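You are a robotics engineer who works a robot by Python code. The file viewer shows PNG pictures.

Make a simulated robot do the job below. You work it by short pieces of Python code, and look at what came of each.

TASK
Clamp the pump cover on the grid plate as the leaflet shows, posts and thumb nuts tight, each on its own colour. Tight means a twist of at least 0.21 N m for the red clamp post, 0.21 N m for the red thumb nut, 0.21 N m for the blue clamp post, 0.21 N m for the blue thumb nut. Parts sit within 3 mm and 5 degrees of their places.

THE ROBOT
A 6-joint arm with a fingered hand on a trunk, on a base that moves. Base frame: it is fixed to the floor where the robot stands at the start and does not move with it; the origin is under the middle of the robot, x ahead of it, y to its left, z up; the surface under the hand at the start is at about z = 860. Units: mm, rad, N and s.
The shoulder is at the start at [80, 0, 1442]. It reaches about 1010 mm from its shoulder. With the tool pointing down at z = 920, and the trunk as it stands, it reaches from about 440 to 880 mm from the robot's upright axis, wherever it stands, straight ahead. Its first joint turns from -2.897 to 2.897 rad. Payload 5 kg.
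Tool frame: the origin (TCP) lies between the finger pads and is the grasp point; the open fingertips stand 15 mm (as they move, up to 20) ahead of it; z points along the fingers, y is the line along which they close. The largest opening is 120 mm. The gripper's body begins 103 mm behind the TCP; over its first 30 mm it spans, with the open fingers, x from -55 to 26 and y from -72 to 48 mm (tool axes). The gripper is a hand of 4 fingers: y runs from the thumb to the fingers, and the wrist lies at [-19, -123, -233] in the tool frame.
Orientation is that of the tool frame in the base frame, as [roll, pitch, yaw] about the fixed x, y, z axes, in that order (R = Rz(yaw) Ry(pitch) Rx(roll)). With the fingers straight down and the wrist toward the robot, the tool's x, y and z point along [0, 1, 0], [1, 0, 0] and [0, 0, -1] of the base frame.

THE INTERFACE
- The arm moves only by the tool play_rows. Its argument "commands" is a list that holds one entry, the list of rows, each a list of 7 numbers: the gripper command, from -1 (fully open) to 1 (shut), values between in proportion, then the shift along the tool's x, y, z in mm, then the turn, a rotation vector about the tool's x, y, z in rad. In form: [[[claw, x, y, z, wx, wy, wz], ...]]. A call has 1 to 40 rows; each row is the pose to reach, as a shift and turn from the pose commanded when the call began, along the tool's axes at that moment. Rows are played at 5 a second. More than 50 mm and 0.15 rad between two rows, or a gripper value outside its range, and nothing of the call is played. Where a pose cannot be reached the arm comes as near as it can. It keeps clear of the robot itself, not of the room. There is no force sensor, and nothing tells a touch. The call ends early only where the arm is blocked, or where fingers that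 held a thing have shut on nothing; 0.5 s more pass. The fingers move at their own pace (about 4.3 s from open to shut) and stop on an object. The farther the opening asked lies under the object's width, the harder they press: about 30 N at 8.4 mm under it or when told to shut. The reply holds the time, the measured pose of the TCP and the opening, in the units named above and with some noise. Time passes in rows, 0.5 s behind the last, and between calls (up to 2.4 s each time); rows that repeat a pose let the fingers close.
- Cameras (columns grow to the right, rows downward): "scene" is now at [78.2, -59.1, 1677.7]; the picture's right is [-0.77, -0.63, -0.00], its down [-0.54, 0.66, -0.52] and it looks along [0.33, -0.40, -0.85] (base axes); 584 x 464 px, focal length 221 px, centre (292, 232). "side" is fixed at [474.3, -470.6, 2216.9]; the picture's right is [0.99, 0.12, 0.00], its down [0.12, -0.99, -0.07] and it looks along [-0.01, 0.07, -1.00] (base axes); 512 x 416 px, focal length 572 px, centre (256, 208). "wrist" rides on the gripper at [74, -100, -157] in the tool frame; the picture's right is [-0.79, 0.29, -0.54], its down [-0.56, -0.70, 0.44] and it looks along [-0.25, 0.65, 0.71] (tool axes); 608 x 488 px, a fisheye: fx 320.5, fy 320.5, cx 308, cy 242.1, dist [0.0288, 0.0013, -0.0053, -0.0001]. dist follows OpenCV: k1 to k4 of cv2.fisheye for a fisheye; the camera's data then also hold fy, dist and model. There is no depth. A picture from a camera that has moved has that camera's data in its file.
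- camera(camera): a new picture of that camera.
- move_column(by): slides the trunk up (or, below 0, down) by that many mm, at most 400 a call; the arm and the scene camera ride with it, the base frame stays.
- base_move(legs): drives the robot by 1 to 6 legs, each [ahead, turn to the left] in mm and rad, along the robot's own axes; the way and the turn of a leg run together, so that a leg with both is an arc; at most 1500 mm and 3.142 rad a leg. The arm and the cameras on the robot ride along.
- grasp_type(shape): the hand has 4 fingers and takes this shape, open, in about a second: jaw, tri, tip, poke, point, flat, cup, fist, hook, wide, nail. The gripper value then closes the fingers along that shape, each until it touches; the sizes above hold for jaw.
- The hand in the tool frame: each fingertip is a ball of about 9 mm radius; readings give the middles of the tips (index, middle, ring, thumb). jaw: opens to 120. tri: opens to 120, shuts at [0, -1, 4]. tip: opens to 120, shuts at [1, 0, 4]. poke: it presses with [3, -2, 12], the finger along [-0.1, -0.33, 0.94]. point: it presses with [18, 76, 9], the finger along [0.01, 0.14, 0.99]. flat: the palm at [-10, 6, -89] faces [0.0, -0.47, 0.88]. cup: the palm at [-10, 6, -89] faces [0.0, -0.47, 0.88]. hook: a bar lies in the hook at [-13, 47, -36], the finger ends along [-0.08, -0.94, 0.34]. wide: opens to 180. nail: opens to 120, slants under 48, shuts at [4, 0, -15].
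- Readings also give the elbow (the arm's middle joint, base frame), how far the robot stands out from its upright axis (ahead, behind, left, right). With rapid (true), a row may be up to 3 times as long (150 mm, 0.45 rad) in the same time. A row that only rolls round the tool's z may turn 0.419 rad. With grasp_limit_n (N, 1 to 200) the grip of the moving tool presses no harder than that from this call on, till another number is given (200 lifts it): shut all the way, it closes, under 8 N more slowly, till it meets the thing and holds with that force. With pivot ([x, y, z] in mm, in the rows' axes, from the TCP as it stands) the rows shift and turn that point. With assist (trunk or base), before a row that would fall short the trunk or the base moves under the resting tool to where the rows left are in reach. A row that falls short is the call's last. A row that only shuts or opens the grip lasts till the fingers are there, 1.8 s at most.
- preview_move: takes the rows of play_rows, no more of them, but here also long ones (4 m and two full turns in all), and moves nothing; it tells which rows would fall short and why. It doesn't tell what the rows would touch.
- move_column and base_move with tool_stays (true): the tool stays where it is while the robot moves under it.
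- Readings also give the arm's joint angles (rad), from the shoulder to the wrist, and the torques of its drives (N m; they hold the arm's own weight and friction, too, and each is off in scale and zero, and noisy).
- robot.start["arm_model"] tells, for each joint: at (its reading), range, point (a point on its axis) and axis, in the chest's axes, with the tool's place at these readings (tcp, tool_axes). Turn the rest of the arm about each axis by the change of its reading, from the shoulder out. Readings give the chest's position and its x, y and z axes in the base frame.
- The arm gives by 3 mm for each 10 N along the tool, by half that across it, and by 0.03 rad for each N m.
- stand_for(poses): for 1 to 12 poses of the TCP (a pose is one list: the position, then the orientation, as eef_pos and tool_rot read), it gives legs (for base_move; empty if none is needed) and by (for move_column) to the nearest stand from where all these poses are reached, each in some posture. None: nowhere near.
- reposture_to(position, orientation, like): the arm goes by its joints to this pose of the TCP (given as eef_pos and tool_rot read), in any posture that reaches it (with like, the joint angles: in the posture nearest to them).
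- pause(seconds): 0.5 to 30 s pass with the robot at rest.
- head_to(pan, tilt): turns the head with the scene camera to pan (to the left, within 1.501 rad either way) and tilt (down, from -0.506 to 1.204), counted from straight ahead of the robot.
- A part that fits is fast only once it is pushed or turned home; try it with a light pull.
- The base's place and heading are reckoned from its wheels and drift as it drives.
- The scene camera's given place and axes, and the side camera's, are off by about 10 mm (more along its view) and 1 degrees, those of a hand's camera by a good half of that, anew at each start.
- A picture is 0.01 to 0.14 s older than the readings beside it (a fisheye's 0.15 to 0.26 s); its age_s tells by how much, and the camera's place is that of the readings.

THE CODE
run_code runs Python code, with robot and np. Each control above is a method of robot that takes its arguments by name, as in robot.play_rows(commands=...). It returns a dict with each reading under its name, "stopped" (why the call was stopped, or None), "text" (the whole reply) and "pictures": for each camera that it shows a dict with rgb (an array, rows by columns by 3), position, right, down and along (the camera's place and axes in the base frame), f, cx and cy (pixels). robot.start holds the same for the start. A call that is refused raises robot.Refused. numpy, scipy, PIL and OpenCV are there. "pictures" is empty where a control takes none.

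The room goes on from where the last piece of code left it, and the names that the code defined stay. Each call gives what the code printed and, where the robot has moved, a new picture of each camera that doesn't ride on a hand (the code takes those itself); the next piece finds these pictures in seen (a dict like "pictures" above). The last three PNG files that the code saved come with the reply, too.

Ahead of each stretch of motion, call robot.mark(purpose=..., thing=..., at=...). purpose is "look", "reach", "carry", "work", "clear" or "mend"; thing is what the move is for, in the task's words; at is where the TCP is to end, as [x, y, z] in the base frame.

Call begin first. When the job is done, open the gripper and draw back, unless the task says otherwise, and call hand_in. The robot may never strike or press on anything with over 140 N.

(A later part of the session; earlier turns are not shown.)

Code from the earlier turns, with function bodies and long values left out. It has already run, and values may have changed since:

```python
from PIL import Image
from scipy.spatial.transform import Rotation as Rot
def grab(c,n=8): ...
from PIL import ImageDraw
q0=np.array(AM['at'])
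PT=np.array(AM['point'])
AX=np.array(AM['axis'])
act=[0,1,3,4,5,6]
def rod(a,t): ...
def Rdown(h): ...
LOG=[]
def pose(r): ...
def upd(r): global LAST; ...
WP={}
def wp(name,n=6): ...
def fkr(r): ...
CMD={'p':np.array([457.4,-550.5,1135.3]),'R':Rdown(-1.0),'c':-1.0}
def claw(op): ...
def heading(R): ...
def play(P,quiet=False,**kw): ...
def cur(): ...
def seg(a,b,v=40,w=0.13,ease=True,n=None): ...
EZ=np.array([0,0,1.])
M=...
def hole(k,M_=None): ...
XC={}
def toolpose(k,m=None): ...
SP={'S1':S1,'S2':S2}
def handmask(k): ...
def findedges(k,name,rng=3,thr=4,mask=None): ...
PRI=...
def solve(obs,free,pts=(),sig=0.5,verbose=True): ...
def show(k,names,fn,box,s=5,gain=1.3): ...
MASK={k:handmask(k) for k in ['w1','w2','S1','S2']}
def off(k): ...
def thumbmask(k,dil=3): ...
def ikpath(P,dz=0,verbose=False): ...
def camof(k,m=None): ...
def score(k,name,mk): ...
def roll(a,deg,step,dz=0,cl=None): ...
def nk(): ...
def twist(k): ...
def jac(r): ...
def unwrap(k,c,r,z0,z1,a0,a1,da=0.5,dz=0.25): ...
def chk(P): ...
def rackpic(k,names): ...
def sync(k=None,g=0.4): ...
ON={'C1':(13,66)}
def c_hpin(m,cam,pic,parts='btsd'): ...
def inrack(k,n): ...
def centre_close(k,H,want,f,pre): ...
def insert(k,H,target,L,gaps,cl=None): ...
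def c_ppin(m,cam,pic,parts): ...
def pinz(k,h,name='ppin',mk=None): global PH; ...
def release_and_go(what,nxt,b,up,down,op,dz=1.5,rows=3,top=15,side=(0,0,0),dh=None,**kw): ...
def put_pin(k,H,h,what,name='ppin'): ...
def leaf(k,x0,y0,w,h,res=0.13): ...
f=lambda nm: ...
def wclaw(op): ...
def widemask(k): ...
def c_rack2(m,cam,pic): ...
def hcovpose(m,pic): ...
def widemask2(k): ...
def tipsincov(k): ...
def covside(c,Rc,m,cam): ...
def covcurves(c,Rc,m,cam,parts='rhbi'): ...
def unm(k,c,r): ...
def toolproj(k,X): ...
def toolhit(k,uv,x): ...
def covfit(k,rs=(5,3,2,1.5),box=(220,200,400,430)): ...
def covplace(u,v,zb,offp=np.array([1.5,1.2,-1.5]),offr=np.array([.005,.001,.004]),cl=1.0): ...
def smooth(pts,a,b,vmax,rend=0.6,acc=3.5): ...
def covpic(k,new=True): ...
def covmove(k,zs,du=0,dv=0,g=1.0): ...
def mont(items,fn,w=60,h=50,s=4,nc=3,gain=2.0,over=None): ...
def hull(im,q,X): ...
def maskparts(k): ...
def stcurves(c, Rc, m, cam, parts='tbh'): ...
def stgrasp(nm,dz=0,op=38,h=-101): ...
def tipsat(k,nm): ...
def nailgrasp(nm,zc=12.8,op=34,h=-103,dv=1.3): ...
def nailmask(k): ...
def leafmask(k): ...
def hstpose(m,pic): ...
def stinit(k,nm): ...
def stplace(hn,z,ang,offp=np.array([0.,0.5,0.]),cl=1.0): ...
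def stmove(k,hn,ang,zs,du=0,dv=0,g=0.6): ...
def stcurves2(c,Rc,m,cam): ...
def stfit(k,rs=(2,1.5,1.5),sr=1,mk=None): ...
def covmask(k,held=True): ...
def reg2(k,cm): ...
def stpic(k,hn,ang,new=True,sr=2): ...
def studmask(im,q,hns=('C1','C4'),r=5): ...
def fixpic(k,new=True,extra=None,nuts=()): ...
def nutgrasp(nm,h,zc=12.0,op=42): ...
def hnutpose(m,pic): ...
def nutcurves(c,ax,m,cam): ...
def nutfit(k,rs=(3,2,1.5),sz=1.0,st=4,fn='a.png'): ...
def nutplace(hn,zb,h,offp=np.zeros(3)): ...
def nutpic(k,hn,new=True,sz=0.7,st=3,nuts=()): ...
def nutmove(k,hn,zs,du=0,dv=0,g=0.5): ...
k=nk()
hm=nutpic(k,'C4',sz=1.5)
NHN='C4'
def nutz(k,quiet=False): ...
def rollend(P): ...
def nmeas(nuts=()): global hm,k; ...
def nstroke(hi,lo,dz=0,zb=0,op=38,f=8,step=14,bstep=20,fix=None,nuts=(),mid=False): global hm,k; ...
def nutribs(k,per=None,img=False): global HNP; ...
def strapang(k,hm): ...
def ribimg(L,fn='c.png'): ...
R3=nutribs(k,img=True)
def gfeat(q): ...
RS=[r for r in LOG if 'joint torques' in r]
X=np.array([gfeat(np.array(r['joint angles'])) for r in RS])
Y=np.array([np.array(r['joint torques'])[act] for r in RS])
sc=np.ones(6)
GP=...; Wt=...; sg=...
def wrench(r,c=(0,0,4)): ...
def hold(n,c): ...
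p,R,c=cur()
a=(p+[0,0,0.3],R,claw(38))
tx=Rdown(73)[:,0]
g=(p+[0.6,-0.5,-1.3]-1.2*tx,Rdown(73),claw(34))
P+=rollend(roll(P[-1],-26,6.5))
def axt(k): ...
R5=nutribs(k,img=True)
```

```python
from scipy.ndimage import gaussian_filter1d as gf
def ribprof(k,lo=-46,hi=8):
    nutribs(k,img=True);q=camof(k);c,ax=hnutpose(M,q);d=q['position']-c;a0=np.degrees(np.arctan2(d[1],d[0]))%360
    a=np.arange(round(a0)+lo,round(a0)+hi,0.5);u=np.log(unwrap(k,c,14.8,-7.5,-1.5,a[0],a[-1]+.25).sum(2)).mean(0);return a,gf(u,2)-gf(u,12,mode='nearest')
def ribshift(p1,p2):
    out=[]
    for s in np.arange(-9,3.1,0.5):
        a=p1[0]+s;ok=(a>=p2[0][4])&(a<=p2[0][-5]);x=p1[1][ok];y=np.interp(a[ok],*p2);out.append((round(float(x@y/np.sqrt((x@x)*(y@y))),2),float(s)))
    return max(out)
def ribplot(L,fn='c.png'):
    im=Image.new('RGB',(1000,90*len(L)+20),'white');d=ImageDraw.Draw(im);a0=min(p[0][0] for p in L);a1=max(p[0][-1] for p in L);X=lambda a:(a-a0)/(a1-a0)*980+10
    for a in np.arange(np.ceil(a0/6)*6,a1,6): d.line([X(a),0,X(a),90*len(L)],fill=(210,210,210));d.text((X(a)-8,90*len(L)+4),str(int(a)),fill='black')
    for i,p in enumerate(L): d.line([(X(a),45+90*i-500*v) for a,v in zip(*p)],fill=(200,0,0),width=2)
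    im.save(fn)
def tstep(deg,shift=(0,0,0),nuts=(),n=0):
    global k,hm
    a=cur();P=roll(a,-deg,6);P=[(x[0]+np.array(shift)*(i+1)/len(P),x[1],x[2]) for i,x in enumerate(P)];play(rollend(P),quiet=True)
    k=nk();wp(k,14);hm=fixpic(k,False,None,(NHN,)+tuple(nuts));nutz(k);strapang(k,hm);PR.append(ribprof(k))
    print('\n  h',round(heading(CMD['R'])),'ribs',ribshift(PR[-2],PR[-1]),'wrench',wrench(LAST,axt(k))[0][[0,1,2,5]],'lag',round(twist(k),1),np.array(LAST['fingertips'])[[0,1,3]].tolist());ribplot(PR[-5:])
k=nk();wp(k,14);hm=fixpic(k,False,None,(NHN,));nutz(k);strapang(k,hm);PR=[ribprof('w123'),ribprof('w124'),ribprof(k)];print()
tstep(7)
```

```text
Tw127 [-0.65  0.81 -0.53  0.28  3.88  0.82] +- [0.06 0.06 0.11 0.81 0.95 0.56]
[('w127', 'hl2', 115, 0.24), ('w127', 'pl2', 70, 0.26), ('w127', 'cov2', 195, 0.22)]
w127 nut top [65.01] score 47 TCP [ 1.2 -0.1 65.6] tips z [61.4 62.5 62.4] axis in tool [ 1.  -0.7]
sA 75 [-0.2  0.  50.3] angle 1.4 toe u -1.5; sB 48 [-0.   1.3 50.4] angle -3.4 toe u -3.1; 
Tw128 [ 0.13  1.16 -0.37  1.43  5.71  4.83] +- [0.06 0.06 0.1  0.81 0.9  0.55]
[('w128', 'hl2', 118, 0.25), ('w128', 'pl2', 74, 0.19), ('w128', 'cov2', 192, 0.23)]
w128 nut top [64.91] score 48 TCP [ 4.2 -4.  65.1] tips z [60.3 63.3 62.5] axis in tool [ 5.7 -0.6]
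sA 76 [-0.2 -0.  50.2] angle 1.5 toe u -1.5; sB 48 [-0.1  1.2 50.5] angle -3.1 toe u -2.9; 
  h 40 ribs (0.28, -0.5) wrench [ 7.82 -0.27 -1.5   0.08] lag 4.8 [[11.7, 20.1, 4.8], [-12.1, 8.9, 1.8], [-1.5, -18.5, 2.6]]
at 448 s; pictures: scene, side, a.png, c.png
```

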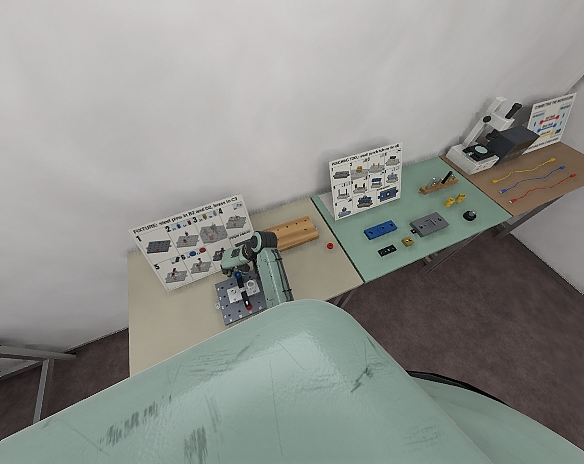

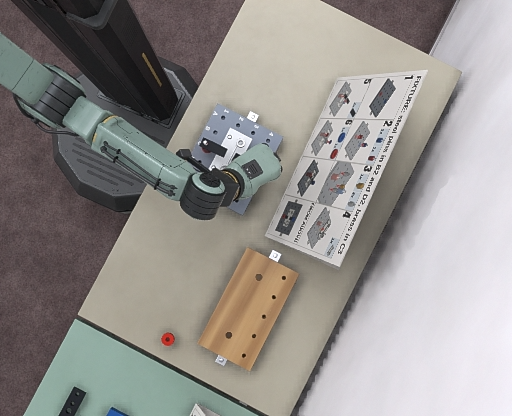

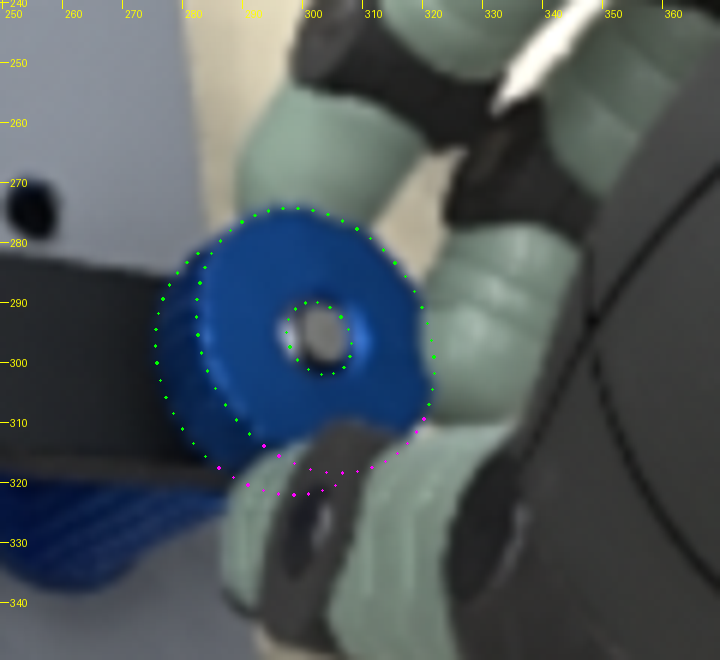

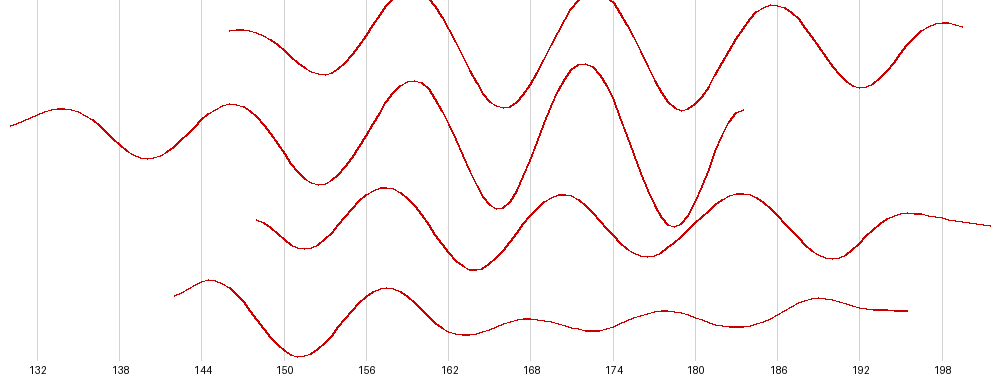

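```python
p,R,c=cur();a=(p,R,claw(40));P=[a,(np.array([440.5,-301.2,946.0]),Rdown(45),claw(40))];P+=roll(P[-1],24,13)
g=(np.array([440.5,-301.2,944.8]),Rdown(72),claw(35));P+=[g,(g[0],g[1],1.0)]
P+=rollend(roll(P[-1],-27,7));print(min(ikpath(P)))
play(P,grasp_limit_n=200);k=nk();wp(k,14);hm=fixpic(k,False,None,(NHN,));nutz(k);strapang(k,hm);PR.append(ribprof(k));ribplot(PR[-5:])
print(wrench(LAST,axt(k)),twist(k))
```

```text
0.28
t 453.2 stop None cmd [ 440.5 -301.2  944.8] h 45.0 | eef-cmd [-0.8  1.4 -2.1] [ 2. -0. 15.] | fk-cmd [-0.9  1.7 -2.5] [ 3.  1. 14.]
   gap 17.4 tips [[11.6, 14.0, 4.5], [-12.1, 17.3, 4.4], [-33.2, -5.6, -76.6], [-7.4, -21.2, 1.4]] tq [2.57, 22.12, 0.49, 11.78, 1.22, 1.82, 0.24] q [-1.407, 0.208, 0.0, 1.504, 0.614, -1.503, -1.236] cz 1555.8
Tw129 [-0.21  0.16  0.09  1.18  5.18 -0.7 ] +- [0.06 0.06 0.11 0.84 0.96 0.56]
[('w129', 'hl2', 114, 0.24), ('w129', 'pl2', 70, 0.21), ('w129', 'cov2', 187, 0.24)]
w129 nut top [65.19] score 47 TCP [-1.4  2.6 64.6] tips z [60.2 60.1 63.2] axis in tool [-2.8 -0.9]
sA 76 [-0.3  0.  50.3] angle 1.4 toe u -1.5; sB 48 [-0.1  1.4 50.5] angle -3.3 toe u -3.0; (array([-5.24,  0.88, -1.82, -0.01,  0.01,  0.27]), 0.09) 13.81280245421177
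at 453 s; pictures: scene, side, a.png, c.png
```

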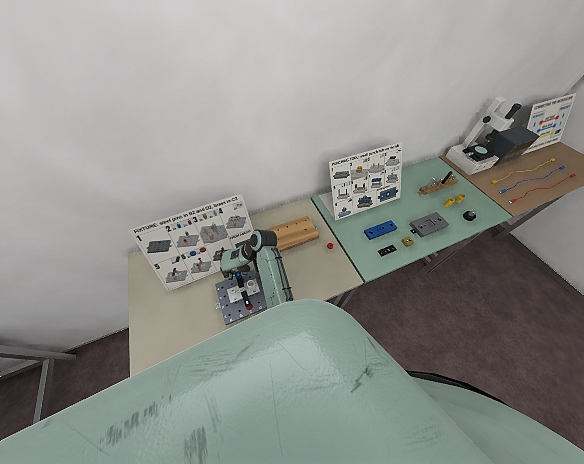

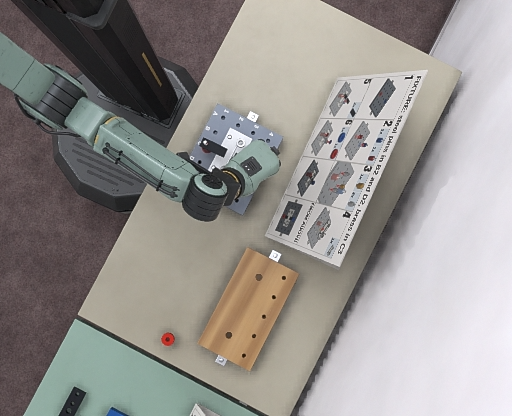

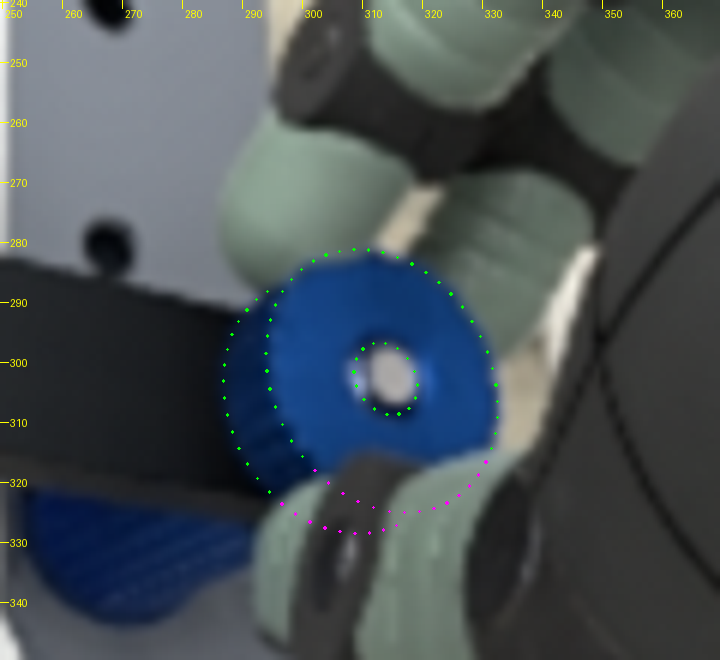

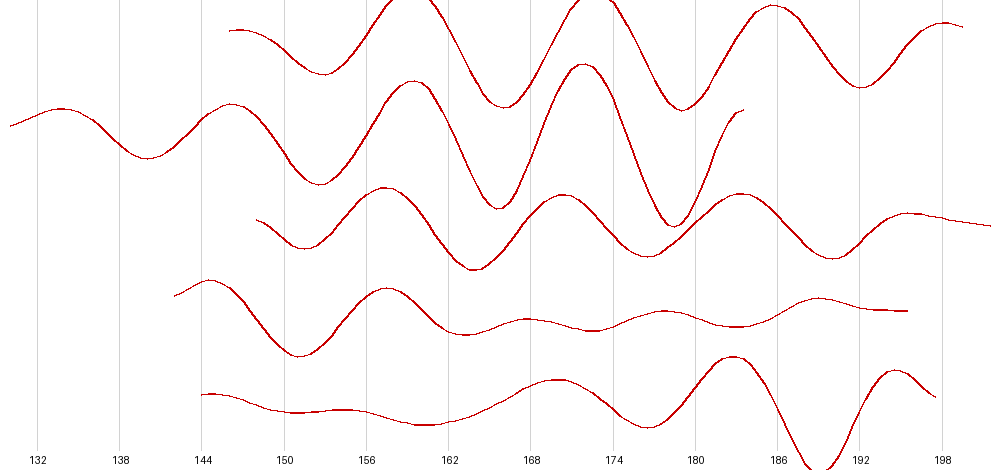

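```python
SP['S7']=grab('side',6);MASK['S7']=handmask('S7');print('red nut in place',score('S7','rn',MASK['S7']))
assert score('S7','rn',MASK['S7'])>12
p,R,c=cur();a=(p+[0,0,1],R,claw(42));b=nutgrasp('rn',-8,32)
P=smooth([a[0]+[0,0,14],a[0]+[-4,-12,26],a[0]+[-35,-100,27],b[0]+[18,50,26]],a,b,40,rend=0.85,acc=4.2);chk(P);print(ikpath(P+[nutgrasp('rn',-8,10)])[-1])
assert min(ikpath(P))>0.02
robot.mark(purpose='clear',thing='blue thumb nut',at=(p+[0,0,25]).round(1).tolist())
play([(p,R,claw(42)),a],quiet=True,grasp_limit_n=5)
robot.mark(purpose='reach',thing='red thumb nut',at=nutgrasp('rn',-8)[0].round(1).tolist())
play(P)
k=nk();wp(k);MASK[k]=thumbmask(k);M['T'+k]=np.zeros(6);RN0=M['rn'].copy();M['rn'][2]=874.4
XC['rn2']=lambda m,cam,pic:nutcurves(m['rn'],EZ,m,cam);PRI['rn']=(M['rn'].copy(),np.array([5,5,.3]))
for rng in (4,3,1.5): solve([findedges(k,'rn2',rng)],['rn'],verbose=rng==1.5)
show(k,['rn2'],'a.png',(220,240,380,380),s=6);print(off(k),RN0)
SP['S8']=grab('side',8);MASK['S8']=handmask('S8');show('S8',['sA','sB'],'b.png',(170,100,290,220),s=7,gain=1.0)
```

```text
red nut in place 29.757548616501186
17 rows; leaflet 99.2 ik 0.5
[[440, -301, 952, 42], [440, -304, 966, 39], [433, -324, 972, 35], [421, -356, 973, 31], [408, -395, 973, 27], [395, -433, 972, 22], [382, -470, 968, 18], [369, -508, 963, 13], [356, -545, 956, 8], [343, -582, 947, 4], [330, -618, 937, 0], [318, -654, 927, -3], [308, -683, 916, -6], [301, -703, 906, -8], [296, -714, 899, -8], [295, -718, 897, -8], [295, -718, 896, -8]]
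0.72
t 458.6 stop None cmd [ 294.9 -718.2  896.3] h -8.0 | eef-cmd [-1.6  1.  -3.2] [1. 4. 4.] | fk-cmd [-1.2 -0.1 -1.6] [-2.  3.  3.]
   gap 42.0 tips [[10.6, 30.4, 5.3], [-11.1, 30.3, 5.0], [-32.5, -7.8, -67.0], [0.1, -31.3, 3.1]] tq [0.92, 23.16, 0.86, 10.72, 1.14, 0.18, 0.24] q [-0.677, 0.517, 0.0, 0.88, 0.653, -1.114, -1.267] cz 1555.3
rn [ 296.15 -719.36  874.35] +- [0.19 0.15 0.28]
[('w130', 'rn2', 67, 0.22)]
(array([-1.197,  0.809, -2.321]), array([0.001, 0.003, 0.003])) [ 295.38  -718.235  873.93 ]
at 459 s; pictures: scene, side, a.png, b.png
```

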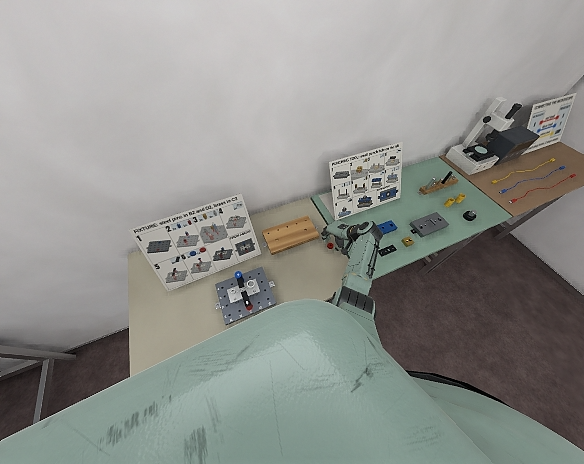

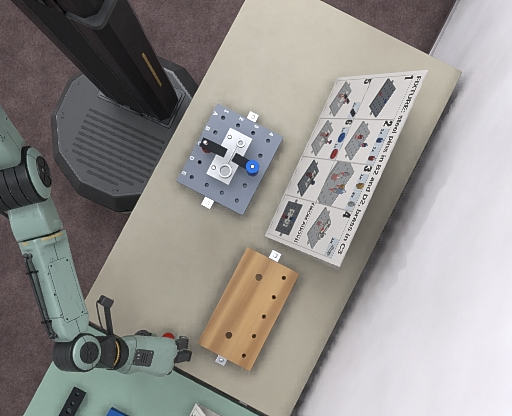

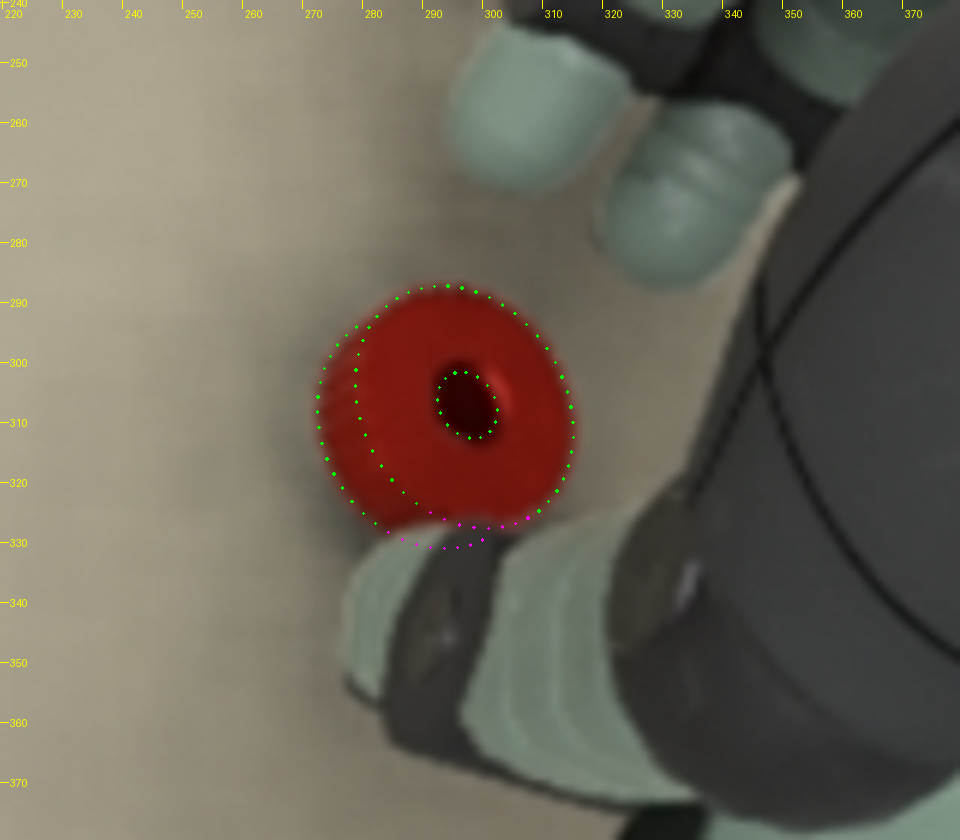

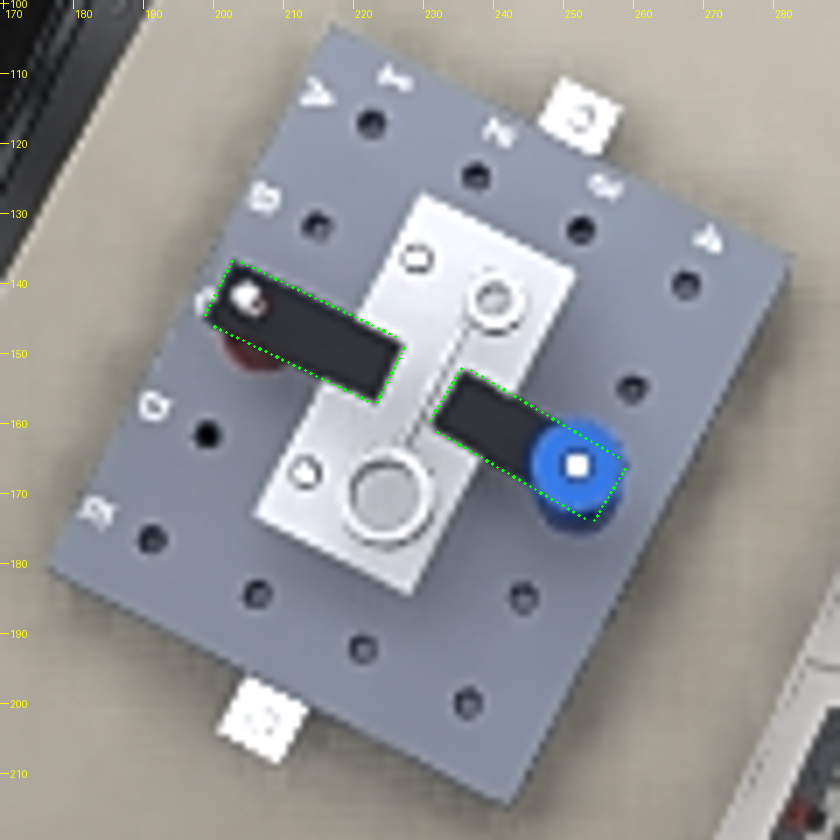

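```python
M['T'+k][2]=-0.8;solve([findedges(k,'rn2',2)],['rn'],verbose=False);print(M['rn'])
sync(k);g=nutgrasp('rn',-8,11.6,op=38);g=(g[0]-g[1]@[0,0.8,0],g[1],g[2])
play(seg(cur(),g,n=5)+[(g[0],g[1],claw(33)),(g[0],g[1],1.0)],grasp_limit_n=5)
k=nk();wp(k);M['T'+k]=np.zeros(6);MASK[k]=handmask(k);t,Ra=toolpose(k);HNP=np.r_[0.1,1.8,1.3,(Ra.T@EZ)[:2]*100];print(HNP,Ra.T@(M['rn']-t),wrench(LAST));M['HN']=HNP.copy();nutfit(k);print(hnutpose(M,camof(k)))
```

```text
[ 295.766 -719.039  874.24 ]
t 462.4 stop None cmd [ 294.5 -718.9  875.9] h -8.0 | eef-cmd [ 0.7 -1.2  1.1] [1. 4. 4.] | fk-cmd [ 1.3 -1.4  1.1] [0. 3. 4.]
   gap 20.6 tips [[11.1, 19.0, 5.5], [-12.0, 11.0, 4.1], [-32.7, -7.0, -70.5], [-0.4, -24.4, 3.2]] tq [0.66, 24.22, 0.91, 9.76, 1.2, 0.17, 0.2] q [-0.679, 0.553, 0.0, 0.763, 0.679, -1.051, -1.321] cz 1555.3
[ 0.1    1.8    1.3   -0.025  3.077] [ 1.389 -0.128  2.967] (array([ 0.03,  0.76,  0.66,  0.  , -0.  , -0.04]), 0.09)
HN [-2.08  1.31  1.64  0.99  5.64] +- [0.4  0.62 0.89 2.32 1.89]
[('w131', 'hnut', 32, 0.62)]
tips r,z [[22.2, -2.7], [13.9, -2.0], [25.6, -3.0]]
(array([ 296.682, -722.664,  875.613]), array([0.027, 0.007, 1.   ]))
at 462 s; pictures: scene, side, a.png
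```

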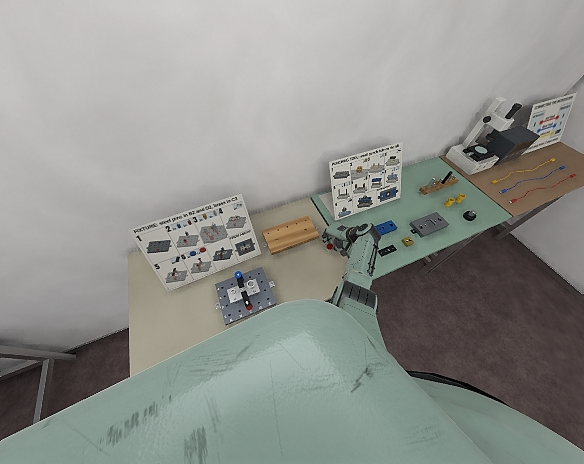

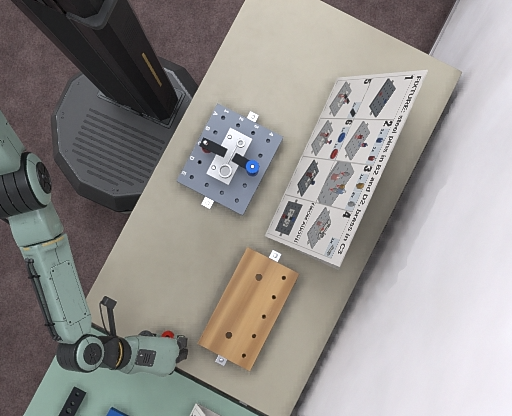

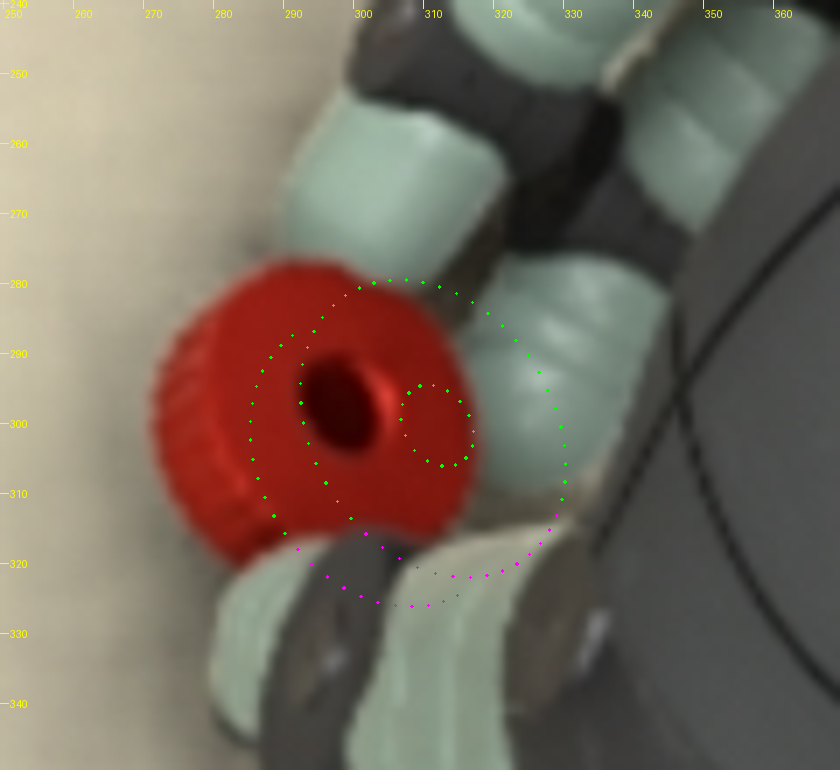

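```python
t,Ra=toolpose(k);HNP=np.r_[7,-2.5,2.3,(Ra.T@EZ)[:2]*100];M['HN']=HNP.copy();nutfit(k,(5,3,2,1.5),sz=1.5,st=6);print(hnutpose(M,camof(k)))
k=nk();wp(k);M['T'+k]=np.zeros(6);MASK[k]=handmask(k);nutfit(k,sz=1.5,st=6);print(hnutpose(M,camof(k)))
```

```text
HN [ 6.52 -1.19  4.12  2.71  2.03] +- [0.27 0.45 0.71 1.44 1.48]
[('w131', 'hnut', 69, 0.19)]
tips r,z [[20.7, -0.8], [22.2, -0.2], [24.2, 0.3]]
(array([ 295.443, -713.817,  873.057]), array([-0.007,  0.029,  1.   ]))
HN [ 6.47 -1.17  4.19  2.24  1.67] +- [0.27 0.45 0.71 1.43 1.51]
[('w132', 'hnut', 69, 0.17)]
tips r,z [[20.7, -0.9], [22.1, -0.1], [24.2, 0.5]]
(array([ 295.464, -713.869,  872.981]), array([-0.011,  0.024,  1.   ]))
at 462 s; pictures: a.png
```

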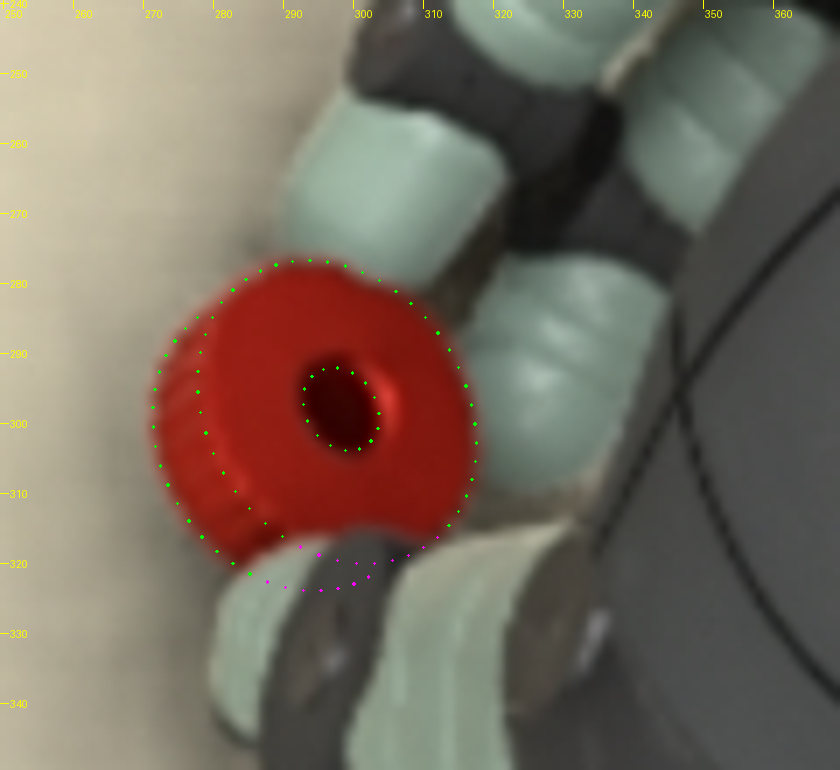

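```python
p,R,c=cur();g=p+R@np.array([7.3,-0.9,0]);g[2]=p[2]-0.7
robot.mark(purpose='mend',thing='red thumb nut',at=g.round(1).tolist())
play([(p,R,claw(40)),(p+0.6*(g-p),R,claw(40)),(g,R,claw(40)),(g,R,claw(33))])
k=nk();wp(k);M['T'+k]=np.zeros(6);MASK[k]=handmask(k);HNP=np.r_[0,-1.5,1.9,HNP[3:]];M['HN']=HNP.copy();nutfit(k,(5,3,2,1.5),sz=0.4,st=1);print(hnutpose(M,camof(k)),wrench(LAST))
```

```text
t 465.2 stop None cmd [ 294.7 -711.5  875.2] h -8.0 | eef-cmd [ 0.7 -0.2  0. ] [1. 4. 4.] | fk-cmd [ 1.2 -2.1  0.4] [-0.  4.  3.]
   gap 32.3 tips [[10.3, 22.9, 4.4], [-10.4, 24.6, 3.5], [-33.1, -8.2, -69.8], [0.3, -23.3, 3.8]] tq [1.19, 23.68, 0.61, 9.47, 1.11, 0.17, 0.16] q [-0.684, 0.529, 0.0, 0.801, 0.672, -1.058, -1.306] cz 1555.3
HN [-0.47  2.4   1.92  0.29  2.95] +- [0.16 0.26 0.36 0.79 0.8 ]
[('w133', 'hnut', 63, 0.17)]
tips r,z [[23.2, -1.8], [24.4, -1.0], [25.6, -2.6]]
(array([ 298.45 , -713.398,  873.654]), array([-0.001,  0.003,  1.   ])) (array([-0.13,  0.03,  0.75, -0.01,  0.  , -0.06]), 0.09)
at 465 s; pictures: scene, side, a.png
```

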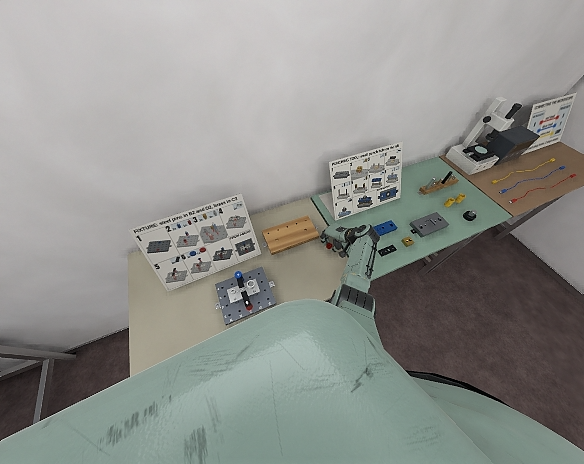

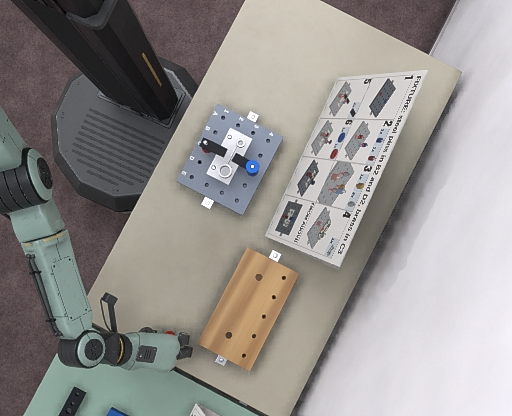

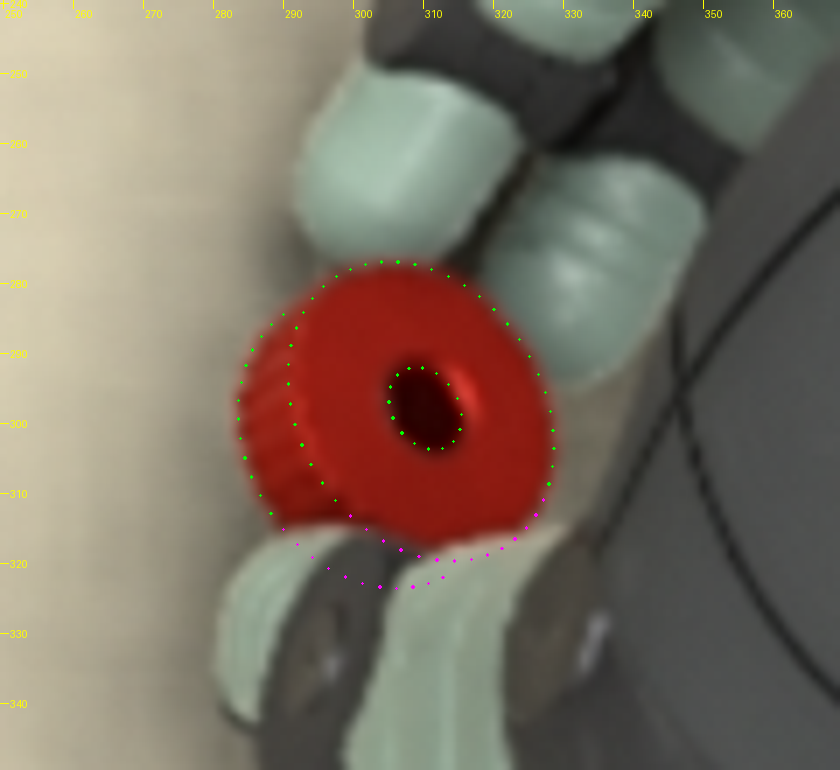

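```python
p,R,c=cur();g=p+R@np.array([-0.2,0.8,0]);g[2]=p[2]-0.9
play([(g,R,c),(g,R,1.0)],grasp_limit_n=5)
k=nk();wp(k);M['T'+k]=np.zeros(6);MASK[k]=handmask(k);HNP=np.r_[0,1.5,1.4,HNP[3:]];M['HN']=HNP.copy();nutfit(k,(5,3,2,1.5),sz=0.7,st=1);print(hnutpose(M,camof(k)),wrench(LAST))
```

```text
t 466.7 stop None cmd [ 295.4 -711.8  874.3] h -8.0 | eef-cmd [ 0.8 -1.4  1.4] [2. 0. 1.] | fk-cmd [ 0.4 -1.4  2.9] [ 1. -1.  1.]
   gap 21.4 tips [[12.1, 18.3, 5.3], [-11.3, 18.4, 5.3], [-32.8, -7.8, -70.5], [0.1, -22.8, 3.4]] tq [0.91, 21.73, 0.3, 7.93, 1.12, 0.4, 0.14] q [-0.682, 0.531, 0.0, 0.798, 0.677, -1.058, -1.307] cz 1555.8
HN [-0.32 -0.96  1.42 -0.48  2.72] +- [0.23 0.4  0.57 0.84 0.85]
[('w134', 'hnut', 59, 0.19)]
tips r,z [[23.0, -3.4], [22.3, -3.3], [21.8, -2.6]]
(array([ 295.322, -713.095,  875.334]), array([-0.008, -0.006,  1.   ])) (array([-0.67,  1.79,  5.4 , -0.03,  0.01, -0.  ]), 0.09)
at 467 s; pictures: scene, side, a.png
```

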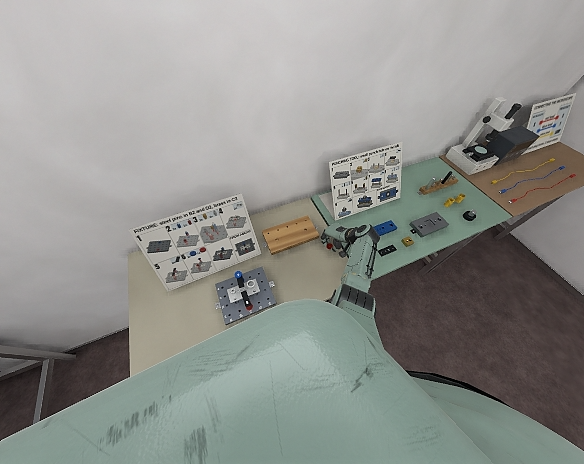

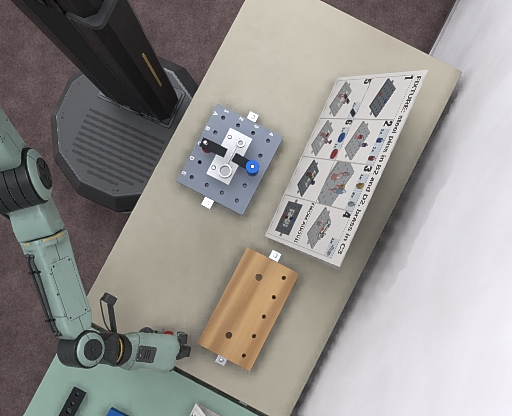

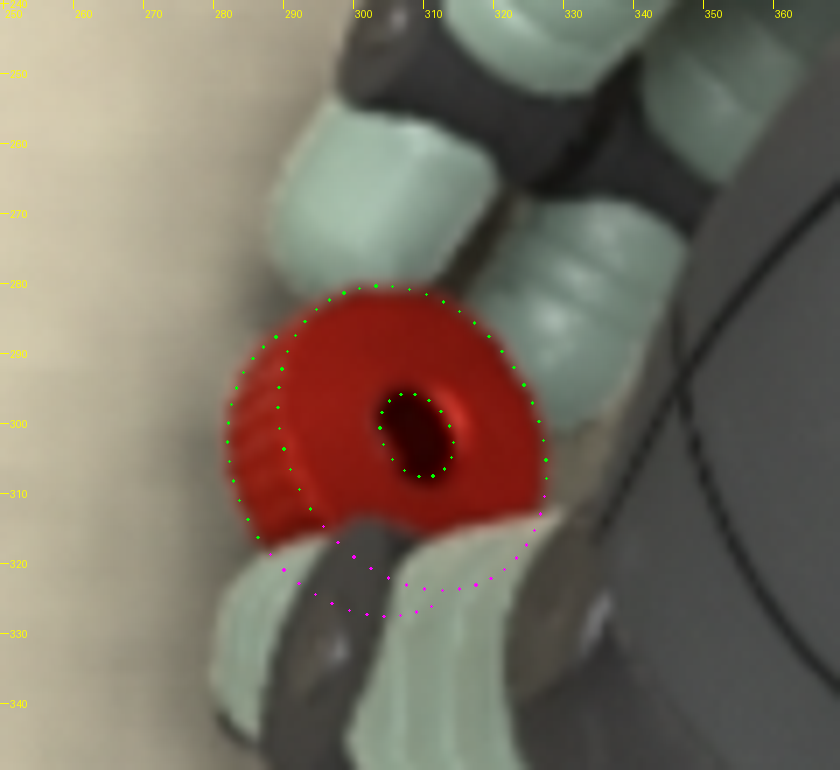

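```python
HNP=M['HN'].copy();NHN='C1';ON['C4']=(16,66)
b=nutplace('C1',71,80);a=cur()
P=smooth([a[0]+[0,2,20],a[0]+[4,50,62],a[0]+[15,200,88],b[0]+[-4,-70,7]],a,b,36,rend=0.92,acc=4);chk(P);print(ikpath(P))
assert min(ikpath(P))>0.015
robot.mark(purpose='carry',thing='red thumb nut',at=nutplace('C1',56,80)[0].round(1).tolist())
play(P)
k=nk();hm=nutpic(k,'C1',nuts=('C4',));strapang(k,hm);show(k,['studs','hl2','pl2'],'b.png',(120,160,480,488),s=3)
```

```text
19 rows; leaflet 166.2 ik 0.06
[[295, -712, 880, -4], [295, -710, 893, 0], [296, -700, 912, 5], [299, -672, 932, 10], [301, -641, 943, 16], [303, -608, 950, 22], [306, -572, 956, 28], [309, -537, 960, 34], [311, -502, 963, 41], [314, -467, 966, 47], [317, -433, 968, 53], [319, -398, 970, 59], [322, -363, 971, 64], [324, -329, 972, 70], [326, -299, 970, 74], [327, -277, 967, 78], [328, -264, 965, 80], [328, -260, 965, 80], [328, -260, 965, 80]]
[0.74, 0.76, 0.74, 0.62, 0.52, 0.44, 0.36, 0.29, 0.24, 0.19, 0.14, 0.11, 0.08, 0.07, 0.06, 0.06, 0.06, 0.07, 0.07]
t 470.7 stop None cmd [ 328.1 -259.8  964.7] h 80.0 | eef-cmd [ 1.5 -0.1  2.1] [ 2. -2.  0.] | fk-cmd [ 2.8 -1.1  1.5] [ 2. -4.  1.]
   gap 20.1 tips [[12.1, 18.3, 5.3], [-11.3, 18.4, 5.3], [-32.7, -5.8, -76.0], [0.1, -22.8, 3.4]] tq [1.6, 14.13, 0.36, 9.66, 1.29, -0.32, 0.22] q [-1.386, 0.103, 0.0, 1.703, 0.696, -1.939, -1.667] cz 1555.1
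HN [-0.01 -0.78  1.64 -1.39  4.98] +- [0.25 0.4  0.59 1.34 1.46]
[('w135', 'hnut', 58, 0.12)]
tips r,z [[22.7, -2.9], [22.4, -2.5], [21.9, -2.9]]
Tw135 [-0.47 -1.02 -0.38 -1.16  5.24  2.17] +- [0.16 0.14 0.23 1.66 1.44 1.22]
[('w135', 'hl2', 82, 0.52), ('w135', 'pl2', 33, 0.18), ('w135', 'cov2', 93, 0.19)]
nut bottom [ 1.03  1.75 72.24] top [ 0.69  1.86 86.43] tilt [-1.4  0.5]
sA 27 [-0.   0.3 50.3] angle 1.9 toe u -1.7; sB 26 [-0.4  1.2 50.5] angle -2.8 toe u -2.9;
at 471 s; pictures: scene, side, a.png, b.png
```

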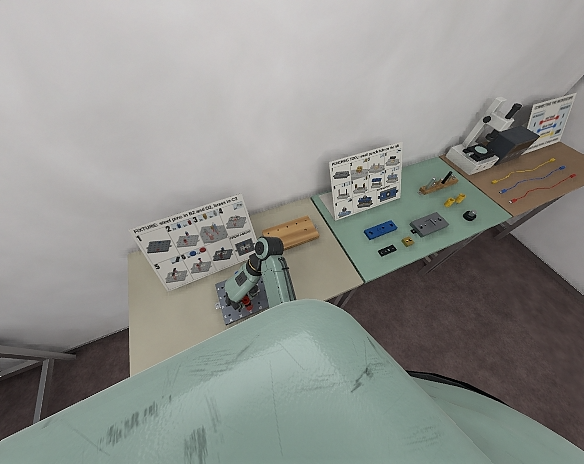

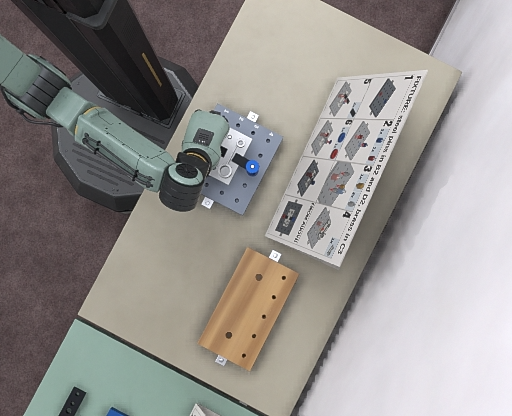

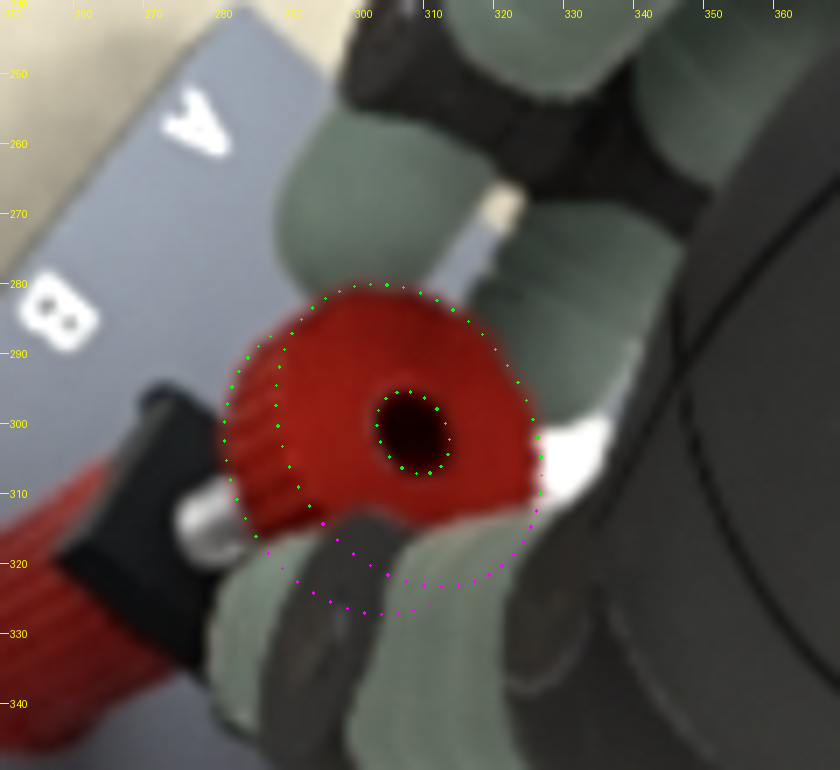

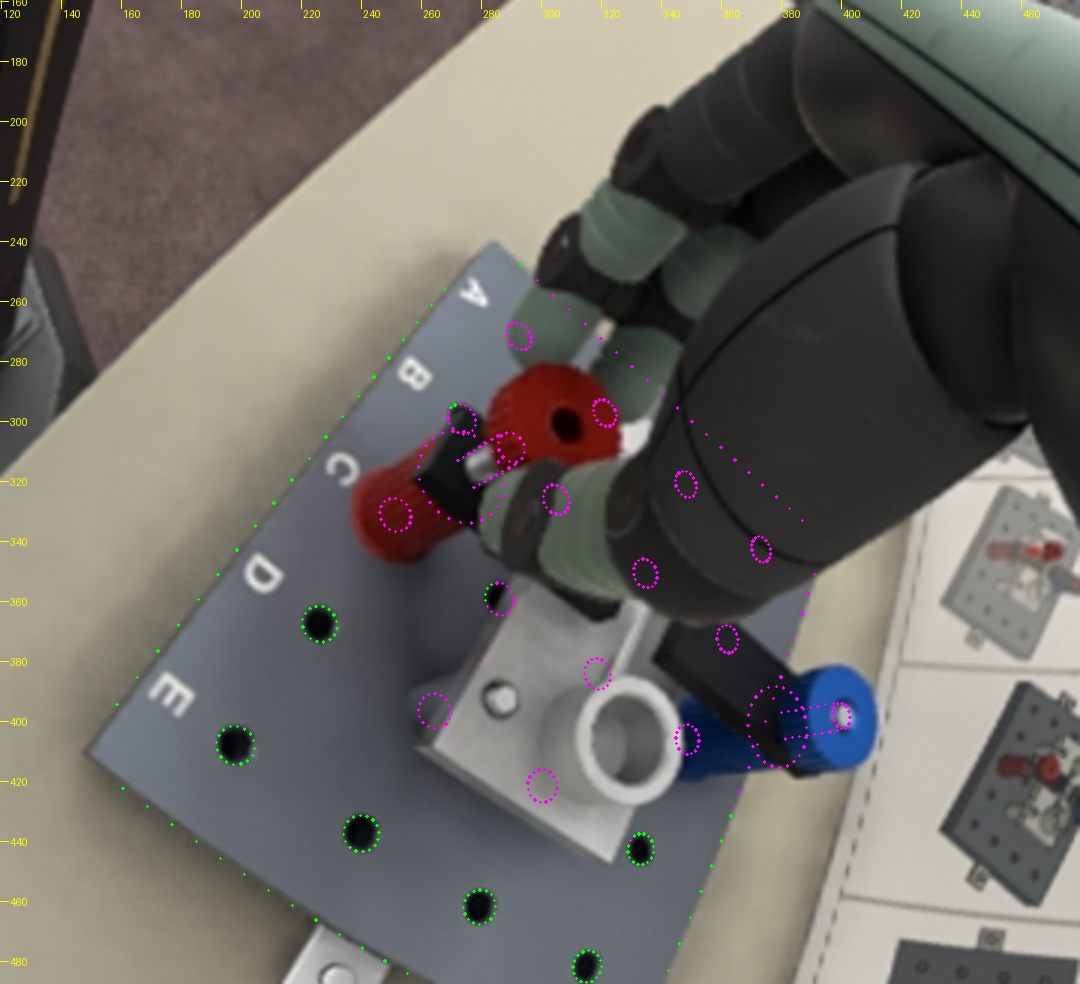

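```python
play(nutmove(k,'C1',[69.5,66.6,66.3],du=0.2,dv=0.35))
k=nk();hm=nutpic(k,'C1',nuts=('C4',));print(wrench(LAST));show(k,['studs'],'b.png',(230,270,330,360),s=8)
```

```text
t 471.6 stop None cmd [ 328.8 -260.2  960.3] h 80.1 | eef-cmd [-0.2  0.7 -0.8] [-0. -1. -1.] | fk-cmd [1.5 0.1 0.3] [ 1. -3. -1.]
   gap 21.2 tips [[12.1, 18.3, 5.3], [-11.1, 18.1, 3.9], [-32.7, -5.8, -76.0], [0.8, -22.8, 3.9]] tq [0.82, 14.21, 0.76, 9.52, 1.19, -0.34, 0.22] q [-1.381, 0.098, 0.0, 1.689, 0.702, -1.925, -1.682] cz 1555.1
HN [ 0.37 -1.    1.43 -0.69  4.11] +- [0.25 0.44 0.62 1.41 1.5 ]
[('w136', 'hnut', 59, 0.31)]
tips r,z [[22.7, -3.2], [22.4, -1.6], [21.7, -3.4]]
Tw136 [-0.94  0.5   0.35 -0.17  1.24 -1.34] +- [0.16 0.13 0.23 1.73 1.39 1.22]
[('w136', 'hl2', 66, 0.41), ('w136', 'pl2', 33, 0.14), ('w136', 'cov2', 87, 0.2)]
nut bottom [-0.42 -0.39 67.62] top [-0.46 -0.44 81.82] tilt [-0.1 -0.2]
(array([-0.09,  0.14,  0.19,  0.01,  0.01, -0.02]), 0.09)
at 472 s; pictures: scene, side, a.png, b.png
```

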